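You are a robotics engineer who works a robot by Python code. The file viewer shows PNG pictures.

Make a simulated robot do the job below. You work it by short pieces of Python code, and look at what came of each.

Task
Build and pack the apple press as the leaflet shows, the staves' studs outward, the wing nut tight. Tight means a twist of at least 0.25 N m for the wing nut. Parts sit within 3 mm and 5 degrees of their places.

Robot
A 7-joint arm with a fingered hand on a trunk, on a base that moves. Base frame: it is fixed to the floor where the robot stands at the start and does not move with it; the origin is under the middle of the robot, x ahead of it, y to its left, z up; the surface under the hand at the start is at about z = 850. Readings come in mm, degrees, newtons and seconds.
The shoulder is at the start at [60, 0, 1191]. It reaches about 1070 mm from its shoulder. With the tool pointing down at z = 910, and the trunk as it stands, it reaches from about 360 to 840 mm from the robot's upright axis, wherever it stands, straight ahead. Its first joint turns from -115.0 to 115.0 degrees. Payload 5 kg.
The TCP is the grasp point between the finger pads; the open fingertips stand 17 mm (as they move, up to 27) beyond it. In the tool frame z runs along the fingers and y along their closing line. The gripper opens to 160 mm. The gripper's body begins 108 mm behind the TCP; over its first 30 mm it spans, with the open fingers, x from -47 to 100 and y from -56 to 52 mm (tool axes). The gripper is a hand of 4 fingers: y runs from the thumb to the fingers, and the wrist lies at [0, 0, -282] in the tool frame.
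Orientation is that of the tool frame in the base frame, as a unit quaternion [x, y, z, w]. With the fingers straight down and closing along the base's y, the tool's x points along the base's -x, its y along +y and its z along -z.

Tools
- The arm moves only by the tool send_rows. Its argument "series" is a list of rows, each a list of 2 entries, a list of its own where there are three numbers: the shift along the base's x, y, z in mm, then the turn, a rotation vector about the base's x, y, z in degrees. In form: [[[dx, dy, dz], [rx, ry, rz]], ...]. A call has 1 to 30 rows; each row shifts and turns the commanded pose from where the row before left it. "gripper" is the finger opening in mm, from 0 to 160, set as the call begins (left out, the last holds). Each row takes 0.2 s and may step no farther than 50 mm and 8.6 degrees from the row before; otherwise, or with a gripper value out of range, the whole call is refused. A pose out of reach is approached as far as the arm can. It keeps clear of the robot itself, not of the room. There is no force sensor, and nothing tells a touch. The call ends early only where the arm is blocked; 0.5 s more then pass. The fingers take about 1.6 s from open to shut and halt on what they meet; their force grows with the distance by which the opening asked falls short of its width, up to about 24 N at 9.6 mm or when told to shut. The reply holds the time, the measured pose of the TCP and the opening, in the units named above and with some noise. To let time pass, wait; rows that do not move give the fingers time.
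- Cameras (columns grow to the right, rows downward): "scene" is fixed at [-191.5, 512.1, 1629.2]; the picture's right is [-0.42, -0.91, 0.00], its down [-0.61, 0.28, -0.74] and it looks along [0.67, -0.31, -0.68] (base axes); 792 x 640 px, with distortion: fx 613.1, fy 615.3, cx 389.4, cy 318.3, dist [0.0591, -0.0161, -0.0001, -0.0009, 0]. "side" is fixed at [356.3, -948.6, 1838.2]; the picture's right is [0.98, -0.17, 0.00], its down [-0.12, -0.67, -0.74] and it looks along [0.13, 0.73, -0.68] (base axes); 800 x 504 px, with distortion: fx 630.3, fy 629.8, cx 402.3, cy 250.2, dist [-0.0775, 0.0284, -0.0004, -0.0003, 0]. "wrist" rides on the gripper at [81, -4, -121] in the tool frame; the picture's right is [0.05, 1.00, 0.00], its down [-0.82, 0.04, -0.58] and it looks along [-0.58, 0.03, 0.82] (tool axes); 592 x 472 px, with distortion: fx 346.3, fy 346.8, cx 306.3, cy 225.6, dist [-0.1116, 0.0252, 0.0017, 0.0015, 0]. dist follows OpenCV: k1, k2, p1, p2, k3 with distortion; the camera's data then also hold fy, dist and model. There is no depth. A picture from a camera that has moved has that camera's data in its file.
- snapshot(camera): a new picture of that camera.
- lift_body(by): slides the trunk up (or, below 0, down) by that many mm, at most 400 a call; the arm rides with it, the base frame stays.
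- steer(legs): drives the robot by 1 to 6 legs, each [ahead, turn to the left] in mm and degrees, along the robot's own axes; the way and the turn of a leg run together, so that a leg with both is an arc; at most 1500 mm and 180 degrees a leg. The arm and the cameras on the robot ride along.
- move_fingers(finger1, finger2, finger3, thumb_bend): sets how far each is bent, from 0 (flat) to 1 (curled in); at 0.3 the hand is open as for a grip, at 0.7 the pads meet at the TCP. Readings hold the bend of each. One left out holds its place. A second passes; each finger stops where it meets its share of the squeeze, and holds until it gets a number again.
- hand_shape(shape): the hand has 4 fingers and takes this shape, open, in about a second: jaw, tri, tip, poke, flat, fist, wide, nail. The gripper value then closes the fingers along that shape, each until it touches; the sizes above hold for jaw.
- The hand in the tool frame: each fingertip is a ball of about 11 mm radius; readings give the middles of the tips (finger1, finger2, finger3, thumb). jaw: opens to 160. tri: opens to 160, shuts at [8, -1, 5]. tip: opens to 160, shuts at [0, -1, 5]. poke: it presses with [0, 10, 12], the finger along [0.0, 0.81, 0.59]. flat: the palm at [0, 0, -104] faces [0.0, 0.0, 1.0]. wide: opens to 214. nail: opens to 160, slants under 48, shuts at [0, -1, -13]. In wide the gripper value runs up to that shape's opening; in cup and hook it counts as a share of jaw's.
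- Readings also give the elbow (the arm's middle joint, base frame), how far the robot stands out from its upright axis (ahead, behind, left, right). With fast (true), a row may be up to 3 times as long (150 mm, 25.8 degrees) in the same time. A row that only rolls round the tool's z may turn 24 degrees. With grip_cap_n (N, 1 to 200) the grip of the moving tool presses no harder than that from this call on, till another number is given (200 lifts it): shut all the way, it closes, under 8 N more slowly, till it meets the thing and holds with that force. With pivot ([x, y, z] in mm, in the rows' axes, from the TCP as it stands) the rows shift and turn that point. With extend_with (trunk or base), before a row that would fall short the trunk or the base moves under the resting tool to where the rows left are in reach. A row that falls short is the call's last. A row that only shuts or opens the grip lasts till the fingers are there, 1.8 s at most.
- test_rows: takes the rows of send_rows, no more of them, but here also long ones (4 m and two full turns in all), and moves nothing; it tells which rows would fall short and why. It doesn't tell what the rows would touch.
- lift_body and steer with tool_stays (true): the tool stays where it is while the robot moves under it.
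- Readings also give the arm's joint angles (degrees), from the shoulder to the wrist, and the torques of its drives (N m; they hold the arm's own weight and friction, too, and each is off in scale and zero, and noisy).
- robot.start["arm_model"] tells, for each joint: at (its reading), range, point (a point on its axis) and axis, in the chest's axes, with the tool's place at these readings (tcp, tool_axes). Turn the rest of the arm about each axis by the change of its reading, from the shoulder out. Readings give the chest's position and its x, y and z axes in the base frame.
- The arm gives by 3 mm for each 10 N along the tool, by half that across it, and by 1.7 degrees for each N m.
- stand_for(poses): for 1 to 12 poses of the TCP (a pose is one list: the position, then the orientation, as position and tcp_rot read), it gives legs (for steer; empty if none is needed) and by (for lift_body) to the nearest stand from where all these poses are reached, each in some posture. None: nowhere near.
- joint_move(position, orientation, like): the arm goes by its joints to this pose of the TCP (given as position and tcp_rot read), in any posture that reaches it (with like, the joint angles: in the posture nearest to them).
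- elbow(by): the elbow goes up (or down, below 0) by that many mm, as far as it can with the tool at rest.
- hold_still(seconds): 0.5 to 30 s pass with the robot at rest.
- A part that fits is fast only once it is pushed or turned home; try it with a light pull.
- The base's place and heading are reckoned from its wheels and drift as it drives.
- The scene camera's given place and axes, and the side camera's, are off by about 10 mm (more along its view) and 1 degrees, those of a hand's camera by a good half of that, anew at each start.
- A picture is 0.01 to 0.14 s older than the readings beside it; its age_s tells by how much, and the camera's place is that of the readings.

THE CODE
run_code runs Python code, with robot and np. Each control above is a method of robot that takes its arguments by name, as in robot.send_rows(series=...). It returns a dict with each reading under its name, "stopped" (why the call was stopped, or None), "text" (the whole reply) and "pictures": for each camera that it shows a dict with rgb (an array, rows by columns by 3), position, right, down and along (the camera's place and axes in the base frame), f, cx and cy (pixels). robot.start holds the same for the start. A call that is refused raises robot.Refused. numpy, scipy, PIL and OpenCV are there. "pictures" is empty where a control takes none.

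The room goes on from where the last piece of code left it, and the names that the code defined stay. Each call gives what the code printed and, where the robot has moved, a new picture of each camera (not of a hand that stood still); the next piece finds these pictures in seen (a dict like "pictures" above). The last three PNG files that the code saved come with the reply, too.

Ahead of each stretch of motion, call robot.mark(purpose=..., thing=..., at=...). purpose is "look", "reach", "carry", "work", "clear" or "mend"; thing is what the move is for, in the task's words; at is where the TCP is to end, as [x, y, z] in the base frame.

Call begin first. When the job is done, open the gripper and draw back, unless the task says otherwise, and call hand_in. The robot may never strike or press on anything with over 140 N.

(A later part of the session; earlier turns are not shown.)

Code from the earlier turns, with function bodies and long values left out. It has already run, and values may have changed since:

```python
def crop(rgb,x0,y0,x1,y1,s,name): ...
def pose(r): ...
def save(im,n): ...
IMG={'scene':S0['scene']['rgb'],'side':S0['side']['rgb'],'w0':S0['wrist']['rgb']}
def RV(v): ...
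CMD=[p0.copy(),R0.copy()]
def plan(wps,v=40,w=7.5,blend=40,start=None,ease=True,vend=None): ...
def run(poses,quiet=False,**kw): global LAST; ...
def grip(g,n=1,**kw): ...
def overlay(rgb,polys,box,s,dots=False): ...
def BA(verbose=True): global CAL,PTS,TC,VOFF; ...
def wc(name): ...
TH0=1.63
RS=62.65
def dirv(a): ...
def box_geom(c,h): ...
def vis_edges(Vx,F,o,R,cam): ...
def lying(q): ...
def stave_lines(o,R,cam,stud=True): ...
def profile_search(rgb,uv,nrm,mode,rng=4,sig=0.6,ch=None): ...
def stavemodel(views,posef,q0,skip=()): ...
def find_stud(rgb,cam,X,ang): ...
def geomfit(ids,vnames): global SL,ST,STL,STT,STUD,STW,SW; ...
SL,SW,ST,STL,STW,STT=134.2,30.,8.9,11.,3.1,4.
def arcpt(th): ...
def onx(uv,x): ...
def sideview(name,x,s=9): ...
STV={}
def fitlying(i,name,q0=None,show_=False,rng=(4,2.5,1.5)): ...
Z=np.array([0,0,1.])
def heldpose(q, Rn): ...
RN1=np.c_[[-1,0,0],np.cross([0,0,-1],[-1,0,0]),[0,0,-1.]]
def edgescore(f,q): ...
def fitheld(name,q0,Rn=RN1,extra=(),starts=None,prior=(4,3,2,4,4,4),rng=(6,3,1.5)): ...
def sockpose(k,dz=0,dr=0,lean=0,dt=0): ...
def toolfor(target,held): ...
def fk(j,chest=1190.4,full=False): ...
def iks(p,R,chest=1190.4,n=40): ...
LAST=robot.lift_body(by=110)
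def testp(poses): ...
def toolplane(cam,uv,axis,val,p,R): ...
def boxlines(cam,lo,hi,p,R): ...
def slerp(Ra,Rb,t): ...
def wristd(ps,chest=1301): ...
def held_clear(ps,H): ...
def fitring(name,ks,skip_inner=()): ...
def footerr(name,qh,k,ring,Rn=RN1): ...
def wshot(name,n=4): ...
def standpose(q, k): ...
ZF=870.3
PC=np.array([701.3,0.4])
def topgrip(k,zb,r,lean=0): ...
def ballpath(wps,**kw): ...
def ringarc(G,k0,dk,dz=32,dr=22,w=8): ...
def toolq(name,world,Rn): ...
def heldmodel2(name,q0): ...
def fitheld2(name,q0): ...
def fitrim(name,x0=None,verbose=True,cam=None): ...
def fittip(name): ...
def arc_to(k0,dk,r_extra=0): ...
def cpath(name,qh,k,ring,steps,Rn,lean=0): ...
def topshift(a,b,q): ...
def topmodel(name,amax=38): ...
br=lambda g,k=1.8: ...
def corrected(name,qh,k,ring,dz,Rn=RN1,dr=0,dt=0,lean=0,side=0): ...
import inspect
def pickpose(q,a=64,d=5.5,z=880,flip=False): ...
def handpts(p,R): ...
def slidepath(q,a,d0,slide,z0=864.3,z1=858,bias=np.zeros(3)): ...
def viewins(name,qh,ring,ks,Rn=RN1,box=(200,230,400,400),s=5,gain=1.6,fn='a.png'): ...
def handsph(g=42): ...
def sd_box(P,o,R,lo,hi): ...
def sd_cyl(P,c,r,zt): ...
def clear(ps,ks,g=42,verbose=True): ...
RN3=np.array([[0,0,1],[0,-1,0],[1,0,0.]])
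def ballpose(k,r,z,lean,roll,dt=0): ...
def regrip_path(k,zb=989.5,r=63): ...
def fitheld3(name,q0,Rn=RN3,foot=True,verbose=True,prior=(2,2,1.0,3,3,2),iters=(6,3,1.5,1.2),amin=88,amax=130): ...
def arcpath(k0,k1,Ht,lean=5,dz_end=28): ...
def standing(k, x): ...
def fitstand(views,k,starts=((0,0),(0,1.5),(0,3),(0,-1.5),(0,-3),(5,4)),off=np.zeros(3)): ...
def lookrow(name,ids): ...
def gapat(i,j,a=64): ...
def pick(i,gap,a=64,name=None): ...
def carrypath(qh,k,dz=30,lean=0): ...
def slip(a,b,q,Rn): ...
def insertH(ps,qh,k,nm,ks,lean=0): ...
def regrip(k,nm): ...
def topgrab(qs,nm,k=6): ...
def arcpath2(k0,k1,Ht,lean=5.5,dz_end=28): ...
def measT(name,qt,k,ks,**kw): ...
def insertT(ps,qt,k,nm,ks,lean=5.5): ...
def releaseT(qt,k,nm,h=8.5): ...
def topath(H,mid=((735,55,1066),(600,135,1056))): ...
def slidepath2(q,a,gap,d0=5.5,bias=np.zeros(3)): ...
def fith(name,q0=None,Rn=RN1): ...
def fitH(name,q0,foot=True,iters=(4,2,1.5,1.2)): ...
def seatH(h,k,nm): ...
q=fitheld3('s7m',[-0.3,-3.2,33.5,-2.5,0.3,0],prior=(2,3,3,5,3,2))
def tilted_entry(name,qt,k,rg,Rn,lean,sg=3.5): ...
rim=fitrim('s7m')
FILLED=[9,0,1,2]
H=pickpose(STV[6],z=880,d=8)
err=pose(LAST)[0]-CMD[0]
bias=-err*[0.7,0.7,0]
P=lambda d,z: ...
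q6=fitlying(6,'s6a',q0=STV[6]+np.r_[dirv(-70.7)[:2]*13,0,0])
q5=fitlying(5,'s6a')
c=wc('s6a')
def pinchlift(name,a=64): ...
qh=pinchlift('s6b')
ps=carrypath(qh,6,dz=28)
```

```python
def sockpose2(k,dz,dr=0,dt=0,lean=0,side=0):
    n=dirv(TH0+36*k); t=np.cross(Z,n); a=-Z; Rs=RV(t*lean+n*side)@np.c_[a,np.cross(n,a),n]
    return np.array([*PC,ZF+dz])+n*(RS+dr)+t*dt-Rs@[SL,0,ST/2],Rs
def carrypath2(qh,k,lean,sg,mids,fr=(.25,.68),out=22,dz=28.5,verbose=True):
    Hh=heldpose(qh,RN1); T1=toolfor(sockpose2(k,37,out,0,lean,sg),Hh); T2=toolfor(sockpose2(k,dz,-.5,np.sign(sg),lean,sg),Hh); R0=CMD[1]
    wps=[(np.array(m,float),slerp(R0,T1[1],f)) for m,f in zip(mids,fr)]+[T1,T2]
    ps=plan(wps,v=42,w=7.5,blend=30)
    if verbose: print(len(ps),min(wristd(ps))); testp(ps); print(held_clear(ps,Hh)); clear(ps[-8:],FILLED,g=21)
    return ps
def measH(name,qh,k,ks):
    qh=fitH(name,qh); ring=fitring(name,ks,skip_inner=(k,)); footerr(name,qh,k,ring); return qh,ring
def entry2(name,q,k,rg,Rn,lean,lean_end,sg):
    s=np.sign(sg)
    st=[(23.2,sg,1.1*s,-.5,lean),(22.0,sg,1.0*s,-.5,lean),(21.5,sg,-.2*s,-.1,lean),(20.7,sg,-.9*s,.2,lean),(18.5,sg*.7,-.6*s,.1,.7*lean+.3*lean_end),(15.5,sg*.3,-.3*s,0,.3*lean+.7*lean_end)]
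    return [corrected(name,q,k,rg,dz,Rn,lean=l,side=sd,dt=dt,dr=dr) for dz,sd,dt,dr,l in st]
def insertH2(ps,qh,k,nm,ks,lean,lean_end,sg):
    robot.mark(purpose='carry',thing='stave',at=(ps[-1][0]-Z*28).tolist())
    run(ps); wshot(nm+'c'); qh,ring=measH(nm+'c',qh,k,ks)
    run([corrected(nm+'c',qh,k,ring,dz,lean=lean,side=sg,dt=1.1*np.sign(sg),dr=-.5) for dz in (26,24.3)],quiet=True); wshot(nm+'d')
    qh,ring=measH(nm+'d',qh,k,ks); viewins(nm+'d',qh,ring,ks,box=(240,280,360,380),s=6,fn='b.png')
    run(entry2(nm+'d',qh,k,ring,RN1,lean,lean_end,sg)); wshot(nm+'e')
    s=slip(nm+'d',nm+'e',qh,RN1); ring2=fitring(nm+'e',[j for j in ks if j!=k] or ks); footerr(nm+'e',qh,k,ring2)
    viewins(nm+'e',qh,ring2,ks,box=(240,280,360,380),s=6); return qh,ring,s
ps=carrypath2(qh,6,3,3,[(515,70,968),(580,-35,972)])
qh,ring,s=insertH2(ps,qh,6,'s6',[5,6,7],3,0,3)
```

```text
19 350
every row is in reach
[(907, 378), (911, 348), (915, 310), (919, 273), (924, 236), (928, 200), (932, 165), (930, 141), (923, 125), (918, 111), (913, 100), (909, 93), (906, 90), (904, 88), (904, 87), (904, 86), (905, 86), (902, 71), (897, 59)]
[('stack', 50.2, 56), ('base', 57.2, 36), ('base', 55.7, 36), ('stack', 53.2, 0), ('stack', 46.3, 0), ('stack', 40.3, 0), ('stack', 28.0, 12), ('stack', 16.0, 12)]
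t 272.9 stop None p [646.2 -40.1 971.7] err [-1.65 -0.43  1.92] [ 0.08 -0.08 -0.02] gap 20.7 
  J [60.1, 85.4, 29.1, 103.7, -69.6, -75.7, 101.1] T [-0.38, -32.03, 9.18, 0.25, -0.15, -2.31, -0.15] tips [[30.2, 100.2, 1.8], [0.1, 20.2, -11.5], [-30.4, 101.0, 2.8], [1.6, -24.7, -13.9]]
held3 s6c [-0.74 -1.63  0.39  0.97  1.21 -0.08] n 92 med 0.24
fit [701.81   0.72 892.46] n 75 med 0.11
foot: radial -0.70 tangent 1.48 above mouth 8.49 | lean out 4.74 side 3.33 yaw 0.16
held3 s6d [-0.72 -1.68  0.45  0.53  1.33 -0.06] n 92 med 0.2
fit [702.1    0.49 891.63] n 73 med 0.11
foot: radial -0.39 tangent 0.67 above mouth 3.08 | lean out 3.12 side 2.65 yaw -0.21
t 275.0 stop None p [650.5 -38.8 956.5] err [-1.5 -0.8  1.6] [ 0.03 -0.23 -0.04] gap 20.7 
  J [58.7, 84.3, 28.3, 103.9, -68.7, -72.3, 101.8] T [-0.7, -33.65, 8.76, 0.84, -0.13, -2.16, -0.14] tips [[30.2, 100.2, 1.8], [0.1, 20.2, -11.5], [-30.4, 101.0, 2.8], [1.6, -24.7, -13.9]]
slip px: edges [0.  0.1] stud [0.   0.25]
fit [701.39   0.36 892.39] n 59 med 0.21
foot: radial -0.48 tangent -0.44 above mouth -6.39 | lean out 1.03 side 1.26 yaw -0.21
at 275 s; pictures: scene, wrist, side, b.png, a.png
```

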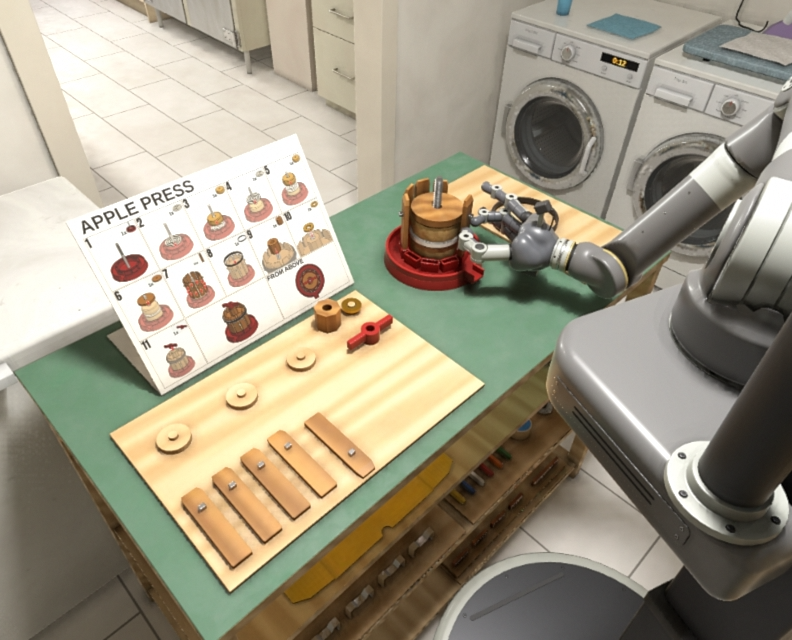

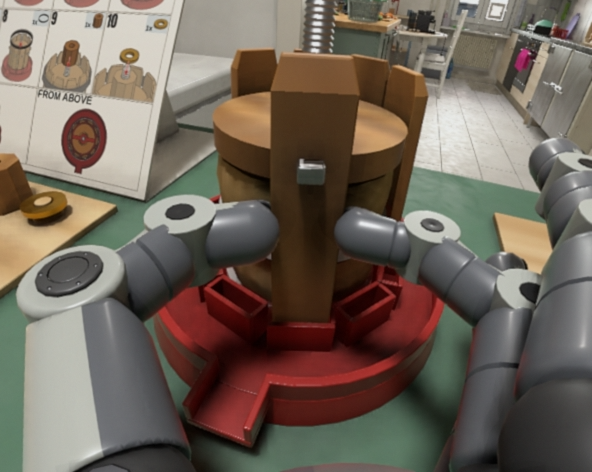

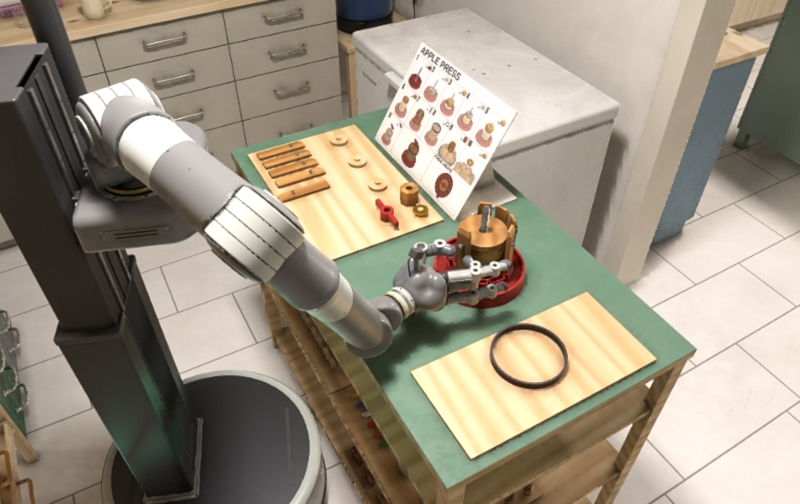

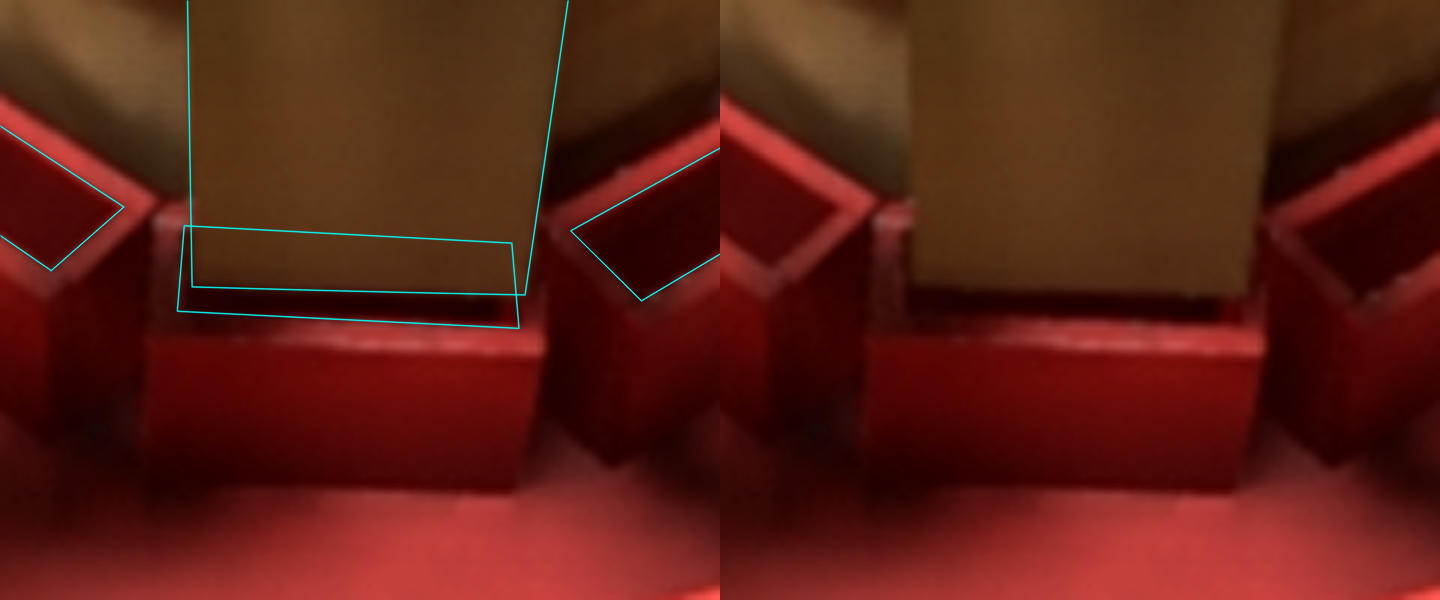

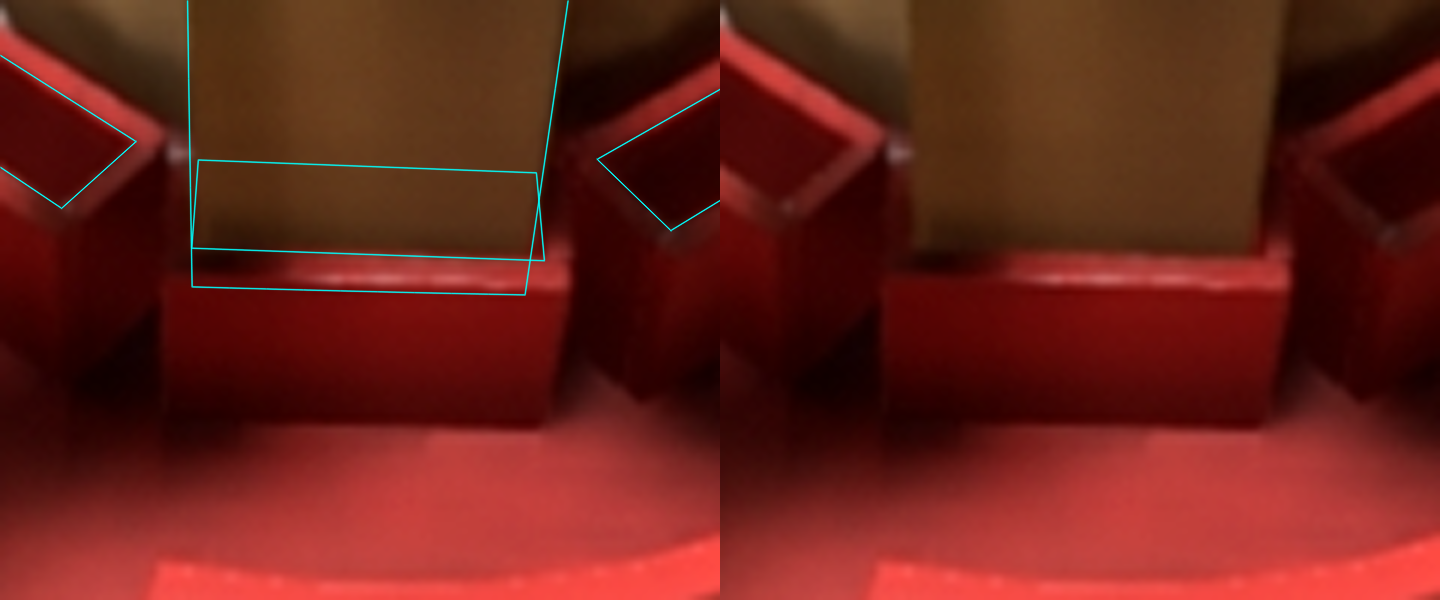

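```python
def seatH2(qh,ring,k,nm,lean=0,dzs=(10,4,1)):
    run([corrected(nm+'d',qh,k,ring,dz,lean=lean,dr=-.19*lean) for dz in dzs])
    robot.mark(purpose='clear',thing='stave',at=CMD[0].tolist())
    grip(42,2); wshot(nm+'f'); return fitstand([(IMG[nm+'f'],wc(nm+'f'))],k,starts=((0,0),(0,1.5),(0,-1.5),(18,0)))
x=seatH2(qh,ring,6,'s6')
if abs(x[0])<2.5: qs=regrip(6,'s6')
```

```text
t 275.9 stop None p [652.8 -38.4 941.2] err [-0.95  0.04  0.8 ] [ 0.12 -0.21 -0.05] gap 20.7 
  J [58.0, 85.6, 27.7, 102.1, -69.1, -71.9, 103.0] T [0.51, -33.11, 8.82, -0.12, -0.07, -2.12, -0.15] tips [[30.2, 100.2, 1.8], [0.1, 20.2, -11.5], [-30.4, 101.0, 2.8], [1.6, -24.7, -13.9]]
t 277.4 stop None p [652.9 -38.4 941.4] err [-0.85  0.04  1.  ] [ 0.02 -0.16 -0.  ] gap 40.6 
  J [58.0, 85.5, 27.7, 102.2, -69.1, -71.8, 102.9] T [0.06, -33.42, 9.24, 0.52, -0.25, -2.14, -0.16] tips [[29.7, 125.4, -15.0], [0.3, 30.9, -12.8], [-29.9, 123.4, -14.6], [0.0, -33.6, -13.8]]
socket 6 dz,lean,dr,dt,side [ 0.28  0.62 -1.96 -0.21 -0.01] score 715
14.9
t 283.4 stop None p [649.6 -37.3 988.2] err [-1.32  0.13  0.5 ] [-0.04  0.11 -0.18] gap 41.3 
  J [-33.0, 61.5, -54.4, 93.5, 39.7, 67.3, 172.5] T [-0.3, -35.85, -12.03, -6.23, -0.07, 0.06, -0.15] tips [[29.7, 125.4, -15.0], [0.3, 30.9, -12.8], [-29.6, 124.0, -15.1], [0.0, -33.6, -13.8]]
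[-1.82 -1.02 47.9   0.06 -0.02 -0.2 ]
held3 s6g [-0.64 -1.36 47.71  0.07  0.09 -0.54] n 88 med 0.19
at 283 s; pictures: scene, wrist, side, a.png
```

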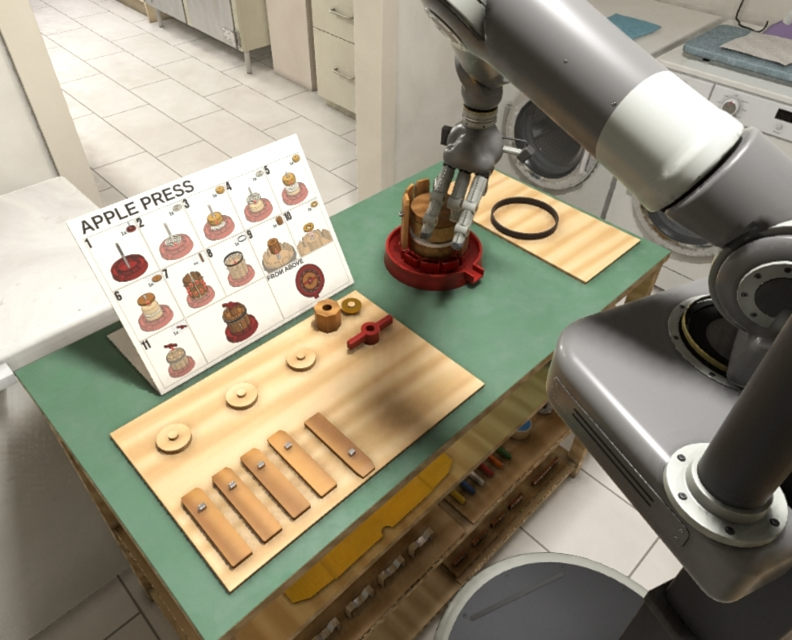

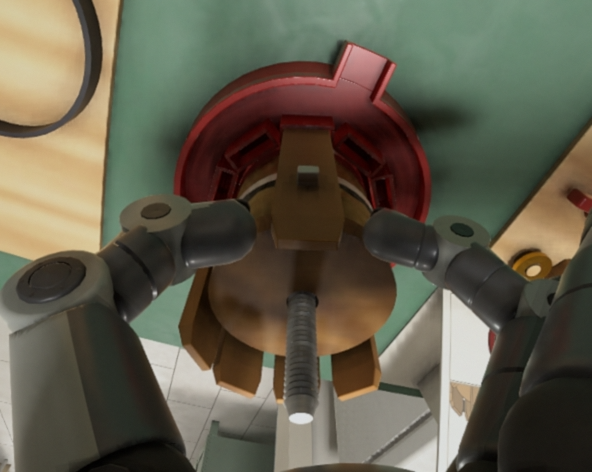

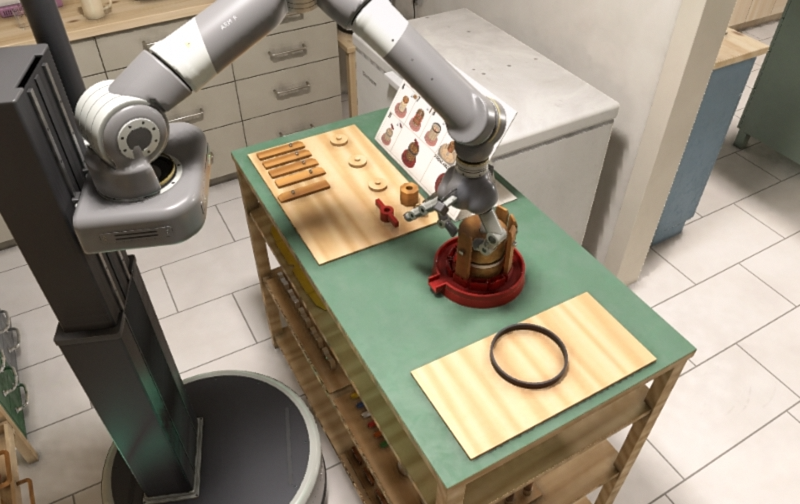

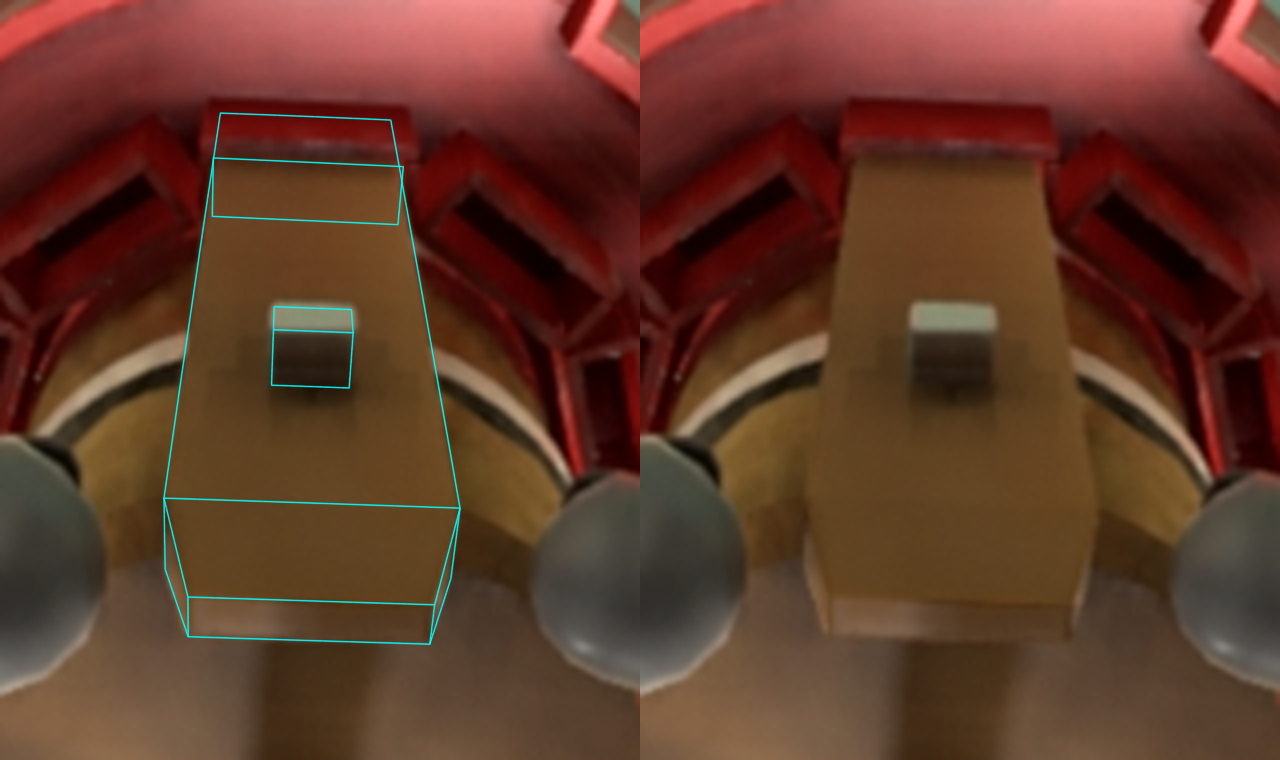

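```python
def arcpath3(k0,k1,Ht,lean=5.5,sg=3.5,dz_end=28.5):
    p,R=CMD; d=np.sign(k1-k0); N=abs(k1-k0)*2; pre=[(p+Z*h,R) for h in (3,11,24)]; wps=[(p+Z*36,R)]
    for i in range(1,N+1):
        k=k0+d*i/2; e=min(1,(N-i)/2.); f=min(1,i/max(N-1,1))
        wps.append(toolfor(sockpose2(k,dz_end+(39-dz_end)*min(1,(N-i)/1.),9*e+(1.0 if i<N else -.3),np.sign(sg)*f,lean*f,sg*f),Ht))
    return pre+plan(wps,v=40,w=8.3,blend=12,start=pre[-1])
def insertT2(ps,qt,k,nm,ks,lean=5.5,sg=3.5):
    robot.mark(purpose='carry',thing='stave',at=(ps[-1][0]-Z*18).tolist())
    run(ps); wshot(nm+'k'); qt,rg=measT(nm+'k',qt,k,ks)
    run([corrected(nm+'k',qt,k,rg,dz,RN3,lean=lean,side=sg,dt=np.sign(sg),dr=-.4) for dz in (26,24.3)],quiet=True); wshot(nm+'l')
    qt,rg=measT(nm+'l',qt,k,ks,iters=(2,1.5,1.2)); viewins(nm+'l',qt,rg,[k]+ks,Rn=RN3,box=(265,95,355,160),s=8.5,fn='b.png')
    run(tilted_entry(nm+'l',qt,k,rg,RN3,lean-.1,sg)); wshot(nm+'m')
    slip(nm+'l',nm+'m',qt,RN3); rim=fitrim(nm+'m'); footerr(nm+'m',qt,k,rim,RN3)
    viewins(nm+'m',qt,rim,[k],Rn=RN3,box=(255,95,365,285),s=4); return qt,rg
qt=topgrab(qs,'s6'); qt[5]*=.5; Ht=heldpose(qt,RN3)
ps=arcpath3(6,8,Ht); print(len(ps)); testp(ps); cl=clear(ps[-5:],FILLED,g=25); print(held_clear(ps,Ht))
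if abs(qt[0])<2.5 and LAST['finger_gap']>22: qt,rg=insertT2(ps,qt,8,'s6',[7])
```

```text
t 286.0 stop None p [650.4 -37.9 976.3] err [-0.76 -0.7   0.01] [-0.04  0.11 -0.18] gap 25.7 
  J [-34.1, 64.6, -56.5, 93.3, 43.2, 68.7, 170.3] T [0.09, -35.67, -12.1, -6.05, -0.03, 0.12, -0.08] tips [[29.9, 109.8, -4.7], [-0.1, 22.6, -12.3], [-30.1, 108.6, -2.0], [0.4, -27.0, -13.4]]
held3 s6i [-0.26 -1.23 35.81  0.2   0.01 -1.06] n 88 med 0.2
14
every row is in reach
[('st9', 34.0, 15), ('st9', 27.1, 14), ('st9', 16.3, 13), ('st9', 9.8, 13), ('st9', 7.2, 13)]
[(873, 59), (881, 59), (894, 59), (906, 59), (907, 62), (908, 68), (908, 68), (908, 69), (908, 68), (908, 65), (906, 64), (902, 61), (899, 59), (897, 59)]
t 289.3 stop None p [ 716.9  -71.6 1003.3] err [-2.66 -1.27 -0.74] [ 0.06  0.11 -0.11] gap 25.5 
  J [-16.6, 61.0, -43.2, 77.2, 30.8, 72.6, 103.1] T [0.26, -41.29, -9.3, -9.28, 0.07, 0.05, -0.05] tips [[29.5, 100.1, 2.0], [-0.1, 22.6, -12.3], [-29.8, 100.0, 2.2], [0.4, -27.0, -13.4]]
held3 s6k [ 1.34 -1.45 33.83  0.53 -0.23 -0.12] n 103 med 0.18
fit [701.28   2.24 891.98] n 27 med 0.4
rim [700.11  -0.63 891.23] n 33 med 0.11
foot: radial 1.51 tangent -1.11 above mouth 8.69 | lean out 5.79 side 3.73 yaw -0.55
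held3 s6l [ 1.28 -1.5  33.62  0.53 -0.48  0.58] n 105 med 0.2
fit [701.13  -0.31 892.19] n 31 med 0.09
rim [700.88   0.02 891.36] n 34 med 0.11
foot: radial -1.91 tangent 2.99 above mouth 4.19 | lean out 6.01 side 3.67 yaw -0.74
t 291.6 stop None p [721.  -67.  989.5] err [-1.83  0.44  1.01] [ 0.28 -0.33 -0.13] gap 25.0 
  J [-16.7, 64.0, -43.3, 73.5, 28.6, 74.4, 104.3] T [-0.05, -41.22, -8.79, -8.68, 0.1, 0.14, -0.03] tips [[29.5, 100.1, 2.0], [0.3, 20.7, -12.7], [-29.8, 100.0, 2.2], [-0.4, -26.3, -13.8]]
slip px: edges [-1.3  -1.55] stud [-0.75  8.5 ]
rim [700.6    0.78 891.68] n 30 med 0.1
foot: radial 0.40 tangent -0.33 above mouth -5.93 | lean out 5.26 side 1.28 yaw 0.01
at 292 s; pictures: scene, wrist, side, b.png, a.png
```

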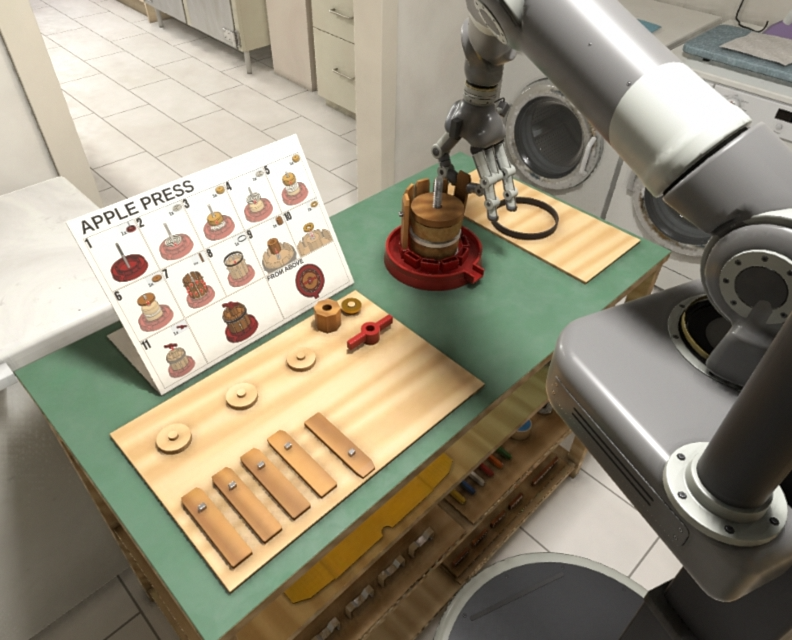

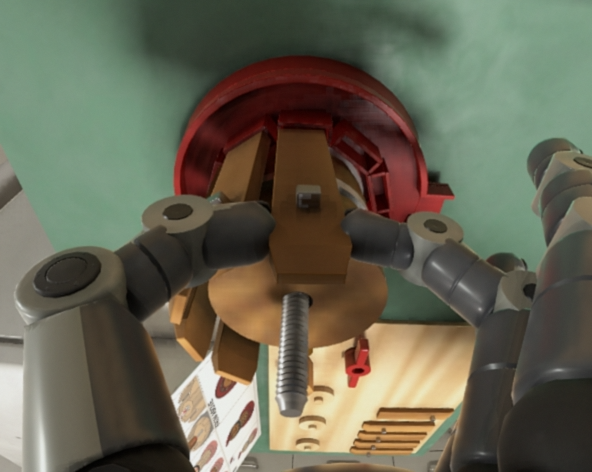

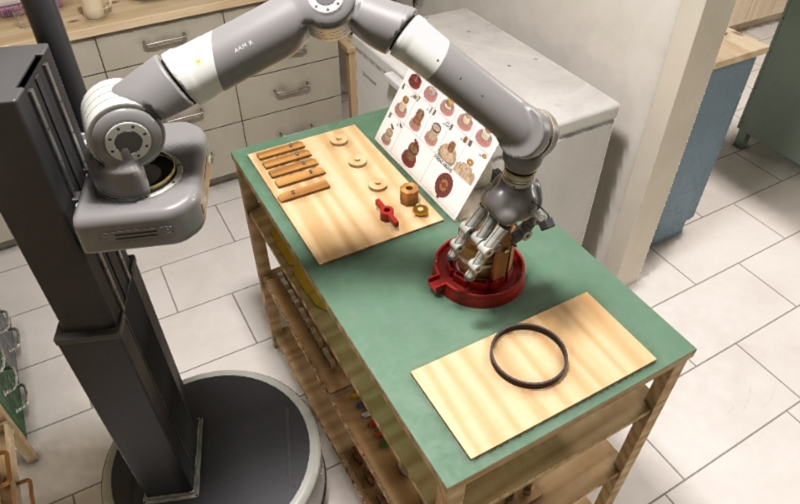

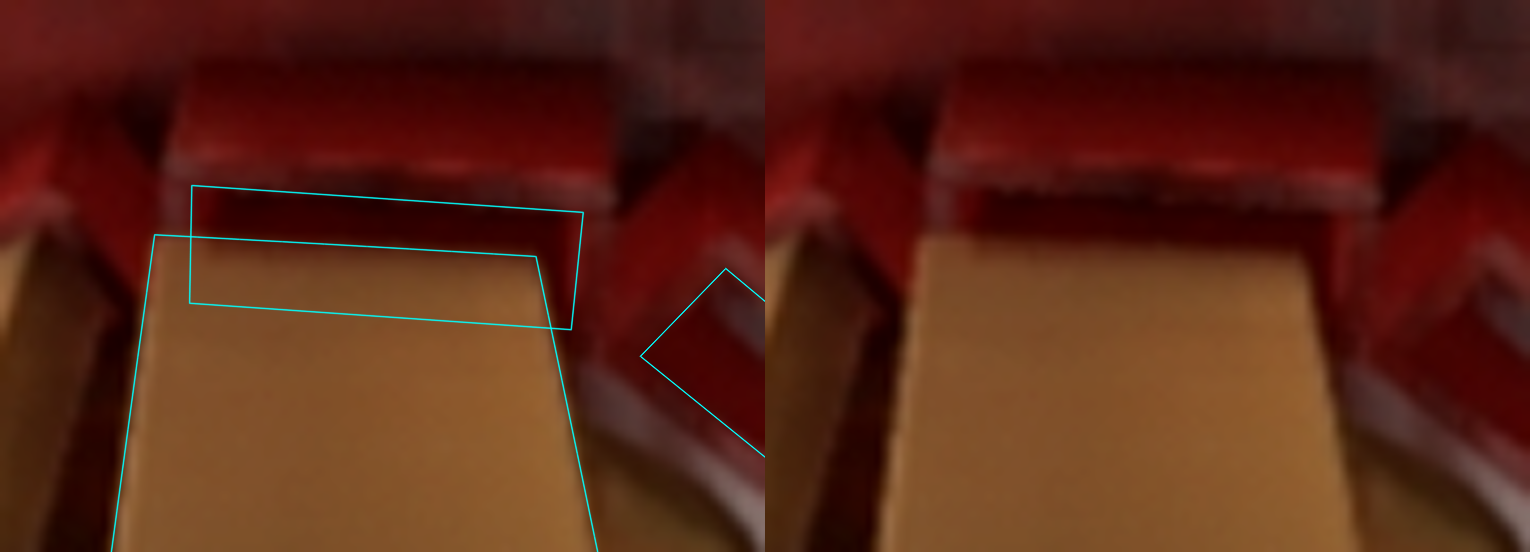

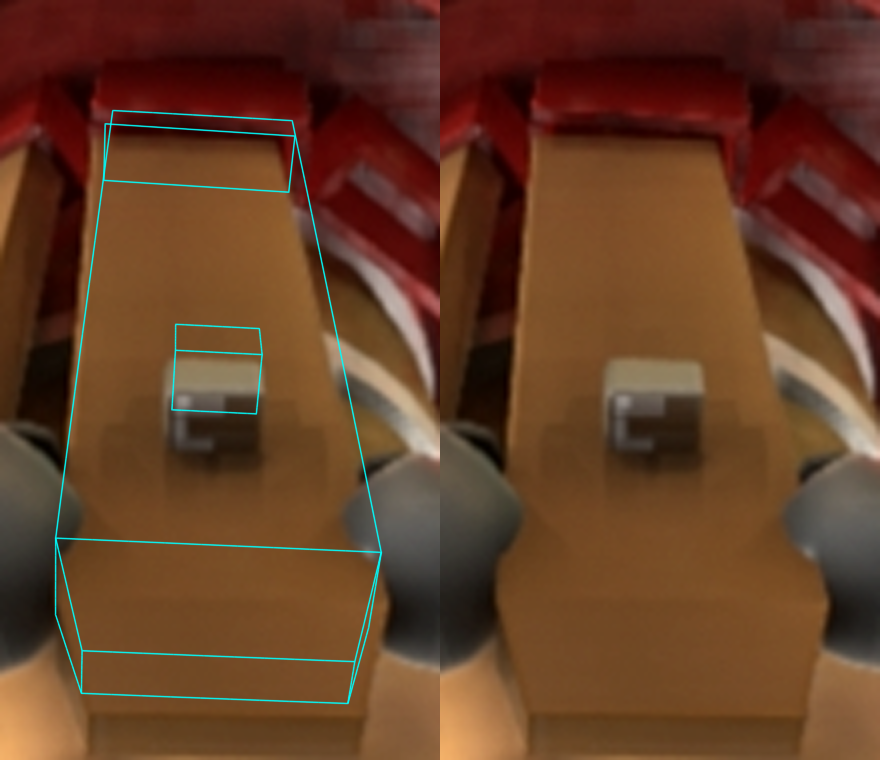

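```python
for z0 in (28,30,32):
    q=fitheld3('s6m',[-0.3,-1.8,z0,1.5,0,0],prior=(2,3,1,5,3,2),iters=(8,4,2,1.2)); rim=fitrim('s6m'); footerr('s6m',q,8,rim,RN3)
for z0 in (35.8,):
    q1=fitheld3('s6l',[-0.3,-1.5,z0,.5,0,0],prior=(2,3,.1,5,3,2)); footerr('s6l',q1,8,fitrim('s6l'),RN3)
viewins('s6m',q,rim,[8],Rn=RN3,box=(255,95,365,300),s=4)
```

```text
held3 s6m [-0.12 -2.48 27.38  2.07 -0.84  0.11] n 107 med 0.18
rim [700.6    0.78 891.68] n 30 med 0.1
foot: radial -0.93 tangent 2.43 above mouth 0.53 | lean out 5.62 side 2.84 yaw 0.43
Traceback (most recent call last):
  File "code127", line 2, in <module>
    q=fitheld3('s6m',[-0.3,-1.8,z0,1.5,0,0],prior=(2,3,1,5,3,2),iters=(8,4,2,1.2)); rim=fitrim('s6m'); footerr('s6m',q,8,rim,RN3)
  File "code92", line 21, in fitheld3
    s=least_squares(res,q,loss='cauchy',f_scale=.5); q=s.x
ValueError: could not broadcast input array from shape (98,) into shape (103,)
at 292 s; pictures: none, as the robot has not moved
```

```python
src=inspect.getsource(fitheld3).replace("for a,b in vis_edges(Vs,Fs,o,R,TC): M.append","for a,b in SE: M.append").replace("    def model(q):\n","    SE=vis_edges(Vs,Fs,*heldpose(q,Rn),TC)\n    def model(q):\n",1)
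exec(src)
q=fitheld3('s6m',[-0.1,-2.4,27.6,2,-.8,0],prior=(2,3,.3,5,3,2)); rim=fitrim('s6m'); footerr('s6m',q,8,rim,RN3)
q1=fitheld3('s6l',[-0.3,-1.5,35.8,.5,0,0],prior=(2,3,.1,5,3,2)); footerr('s6l',q1,8,fitrim('s6l'),RN3)
robot.mark(purpose='mend',thing='stave',at=(CMD[0]-Z*10).tolist())
run([corrected('s6m',q,8,rim,dz,RN3,lean=5.6,side=3.3,dt=dt,dr=dr) for dz,dt,dr in ((24.5,2.2,-.8),(25,1.4,-.5))]); wshot('s6m1')
qt,rg=measT('s6m1',q,8,[7],prior=(2,3,.3,5,3,2))
viewins('s6m1',qt,rg,[8,7],Rn=RN3,box=(265,95,355,160),s=8.5,gain=2.2,fn='b.png'); viewins('s6m1',qt,rg,[8],Rn=RN3,box=(255,95,365,300),s=4)
```

```text
held3 s6m [-0.18 -2.48 27.47  2.07 -0.81  0.1 ] n 106 med 0.17
rim [700.6    0.78 891.68] n 30 med 0.1
foot: radial -0.97 tangent 2.43 above mouth 0.44 | lean out 5.59 side 2.84 yaw 0.44
held3 s6l [ 1.25 -1.5  33.68  0.54 -0.47  0.58] n 105 med 0.2
rim [700.88   0.02 891.36] n 34 med 0.11
foot: radial -1.72 tangent 3.07 above mouth 4.55 | lean out 5.99 side 3.68 yaw -0.74
t 292.3 stop None p [721.3 -67.2 991.9] err [0.04 1.29 0.61] [0.11 0.08 0.33] gap 22.4 
  J [-16.7, 63.7, -43.3, 73.9, 28.5, 74.3, 104.1] T [0.25, -41.08, -9.52, -9.52, 0.03, 0.3, -0.07] tips [[29.5, 100.1, 2.0], [0.0, 20.5, -12.4], [-29.8, 100.0, 2.2], [-0.4, -26.3, -13.8]]
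held3 s6m1 [ 0.43 -3.39 27.64  2.72 -0.57 -0.06] n 111 med 0.21
fit [701.31   0.07 892.8 ] n 30 med 0.1
rim [701.05   0.2  892.15] n 31 med 0.11
foot: radial 0.25 tangent 3.14 above mouth 2.08 | lean out 5.31 side 3.47 yaw 0.61
at 292 s; pictures: scene, wrist, side, b.png, a.png
```

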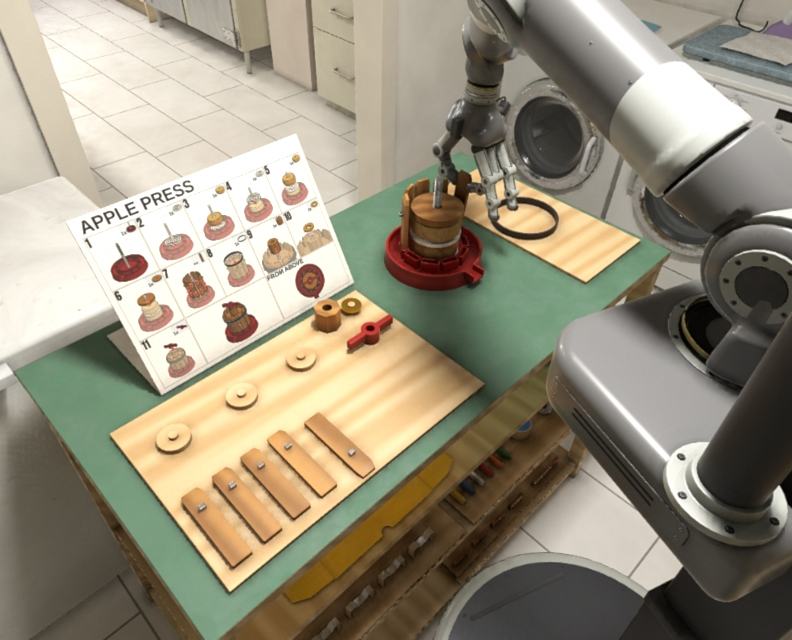

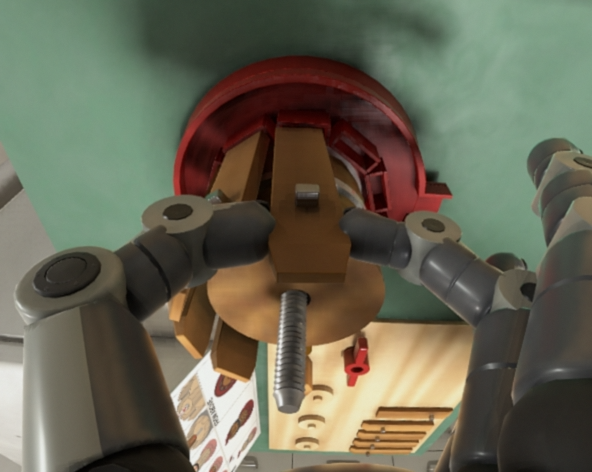

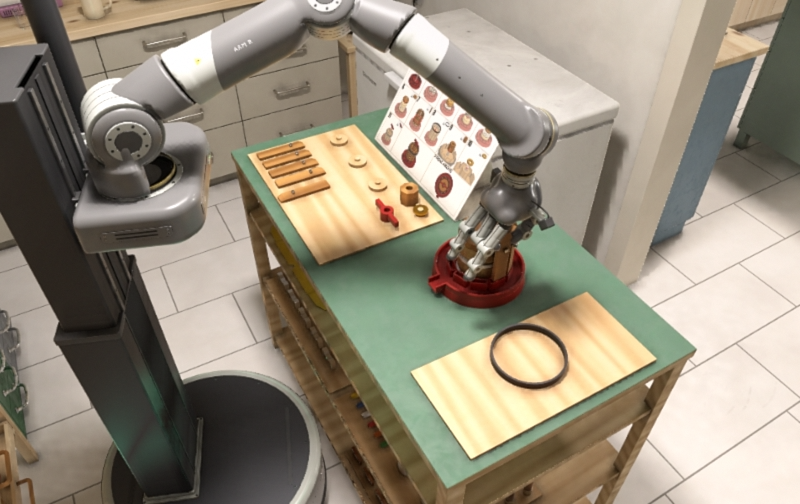

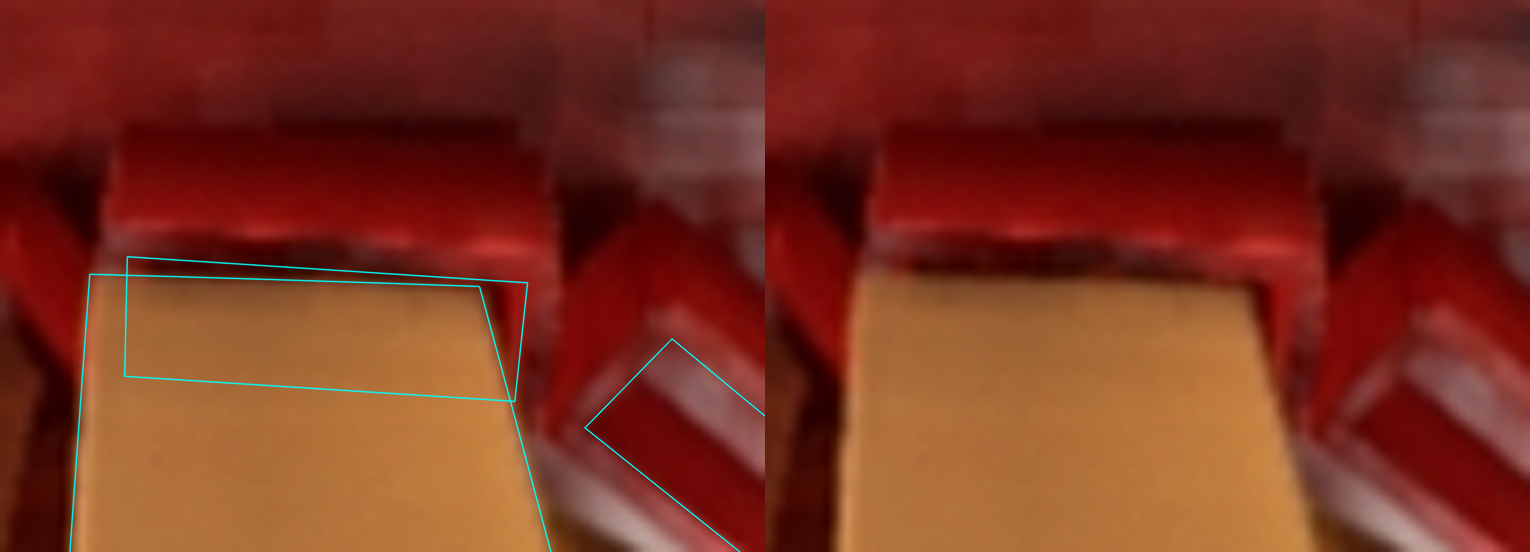

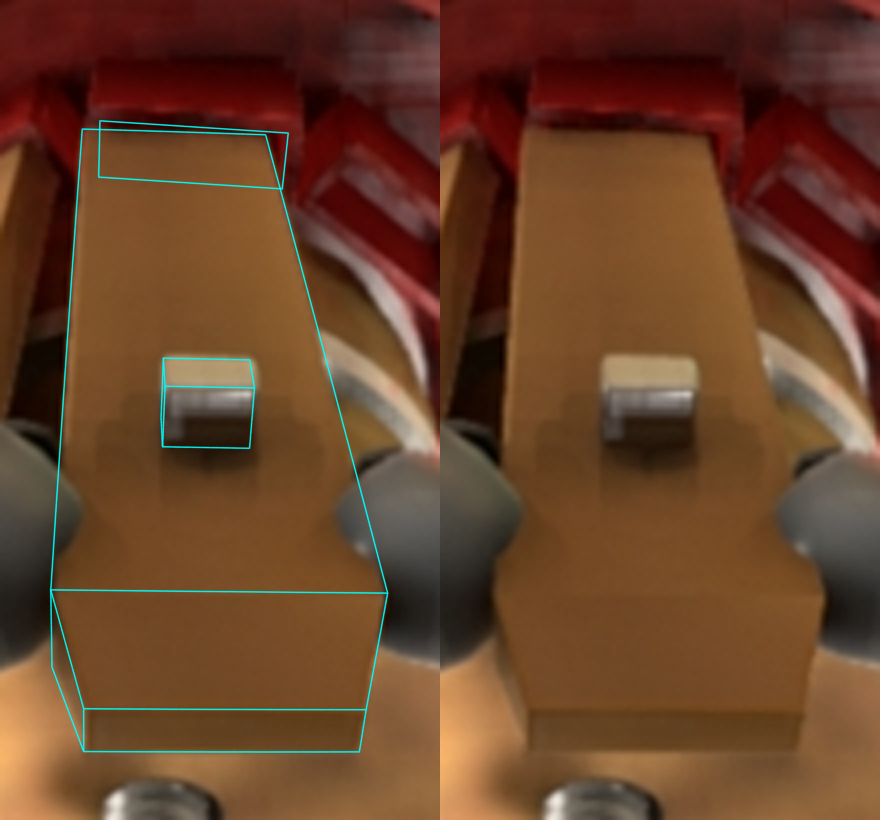

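```python
run([corrected('s6m1',qt,8,rg,dz,RN3,lean=5.5,side=3.5,dt=dt,dr=dr) for dz,dt,dr in ((24.2,1.8,-.3),(24.2,0.7,-.4))]); wshot('s6m3')
qt,rg=measT('s6m3',qt,8,[7],prior=(2,3,.3,5,3,2),iters=(3,1.5,1.2))
viewins('s6m3',qt,rg,[8,7],Rn=RN3,box=(265,95,355,160),s=8.5,gain=2.2,fn='b.png')
```

```text
t 293.2 stop None p [717.3 -69.6 992.2] err [-1.45 -0.62  0.52] [ 0.13 -0.25  0.03] gap 22.4 
  J [-16.7, 63.2, -43.3, 74.9, 29.2, 73.9, 104.2] T [-0.67, -41.52, -8.92, -9.14, -0.05, 0.39, -0.04] tips [[29.5, 100.1, 2.0], [0.0, 20.5, -12.4], [-29.8, 100.0, 2.2], [-0.4, -26.3, -13.8]]
held3 s6m3 [ 0.35 -3.38 27.74  2.65 -0.54 -0.11] n 107 med 0.21
fit [700.57   0.1  891.88] n 30 med 0.09
rim [700.53   0.09 891.64] n 30 med 0.09
foot: radial -0.28 tangent 0.85 above mouth 2.80 | lean out 5.48 side 3.80 yaw -0.22
at 293 s; pictures: scene, wrist, side, b.png
```

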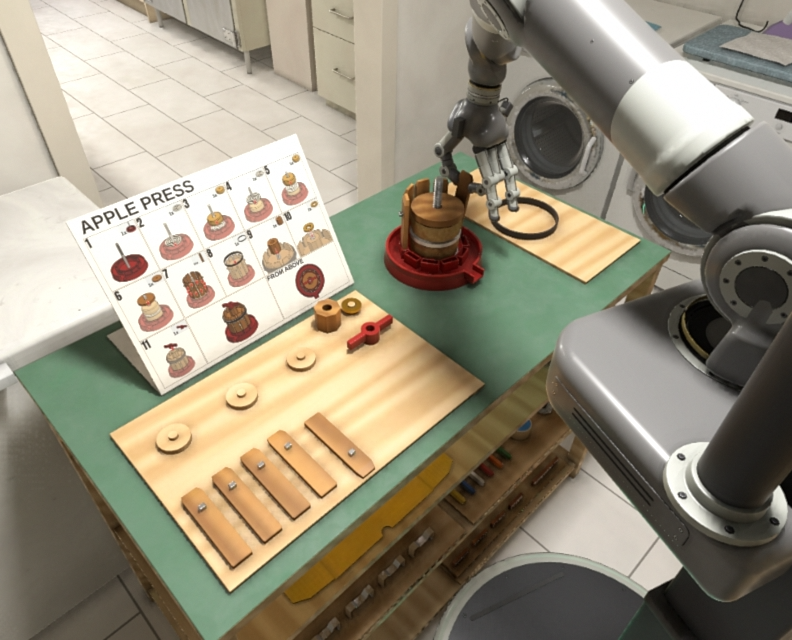

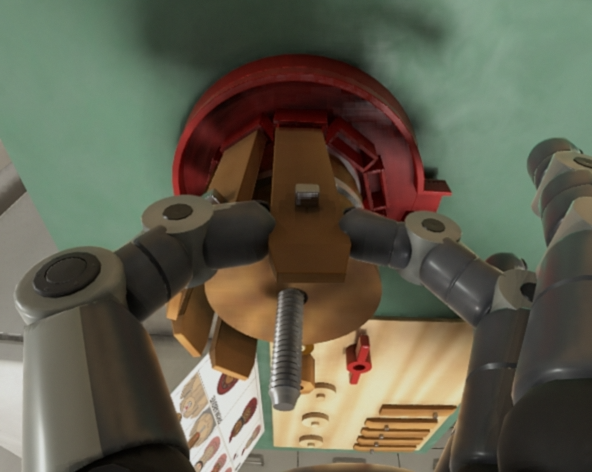

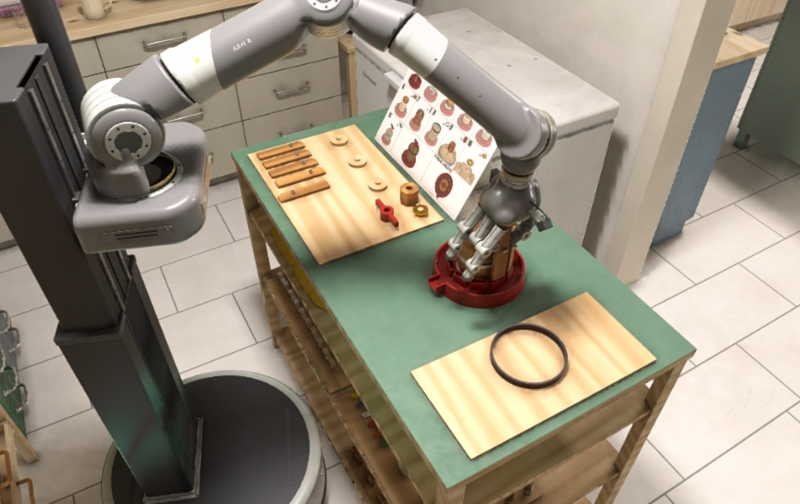

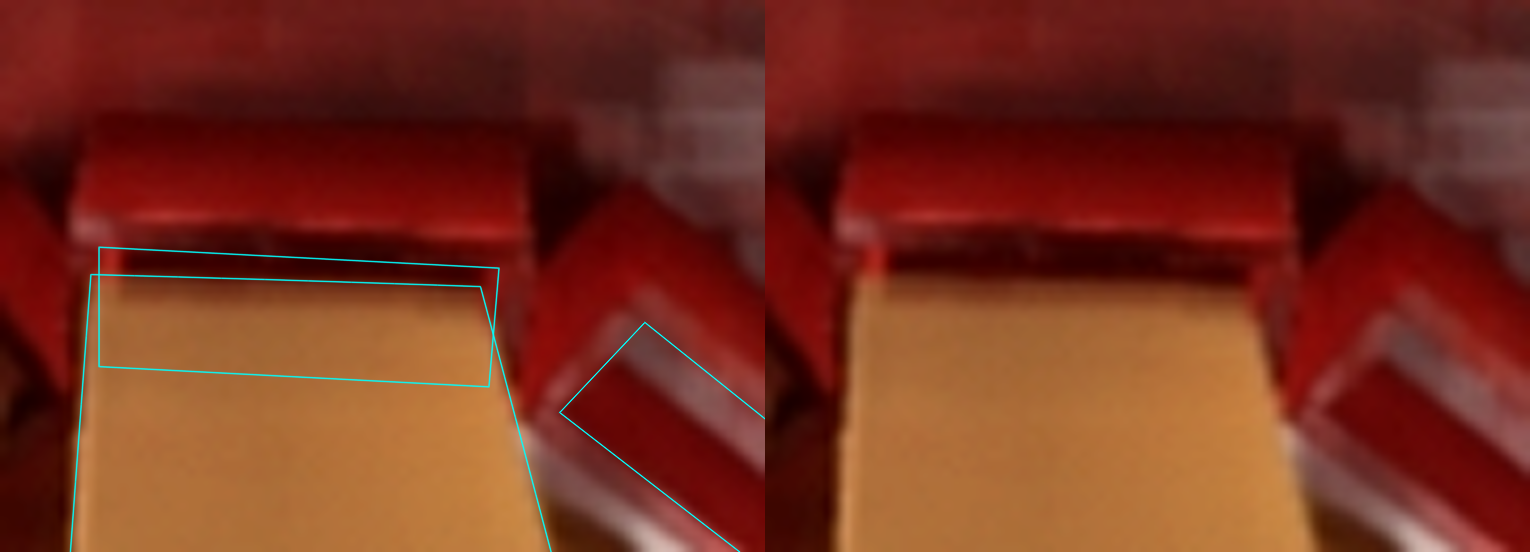

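```python
st=[(23.4,3.7,.7,-.2),(22.7,3.7,.6,-.1),(22.2,3.7,-.3,.3),(21.4,3.6,-.9,.5),(19.5,2.6,-.6,.3),(17.5,1.5,-.3,.2)]
run([corrected('s6m3',qt,8,rg,dz,RN3,lean=5.6,side=sd,dt=dt,dr=dr) for dz,sd,dt,dr in st]); wshot('s6m')
slip('s6m3','s6m',qt,RN3); rim=fitrim('s6m'); footerr('s6m',qt,8,rim,RN3)
viewins('s6m',qt,rim,[8],Rn=RN3,box=(255,95,365,300),s=4)
```

```text
t 294.9 stop None p [719.7 -69.1 985.4] err [-1.9  -0.39  0.47] [0.03 0.05 0.12] gap 22.6 
  J [-16.2, 65.6, -43.5, 70.9, 26.3, 77.4, 105.4] T [-0.6, -42.27, -9.18, -9.28, 0.04, 0.15, 0.0] tips [[29.5, 100.1, 2.0], [0.0, 20.5, -12.4], [-29.8, 100.0, 2.2], [-0.4, -26.3, -13.8]]
slip px: edges [-0.3   0.05] stud [-0.5  0. ]
rim [700.6   -0.17 891.61] n 30 med 0.14
foot: radial 0.04 tangent -1.34 above mouth -3.91 | lean out 5.53 side 1.19 yaw 0.11
at 295 s; pictures: scene, wrist, side, a.png
```

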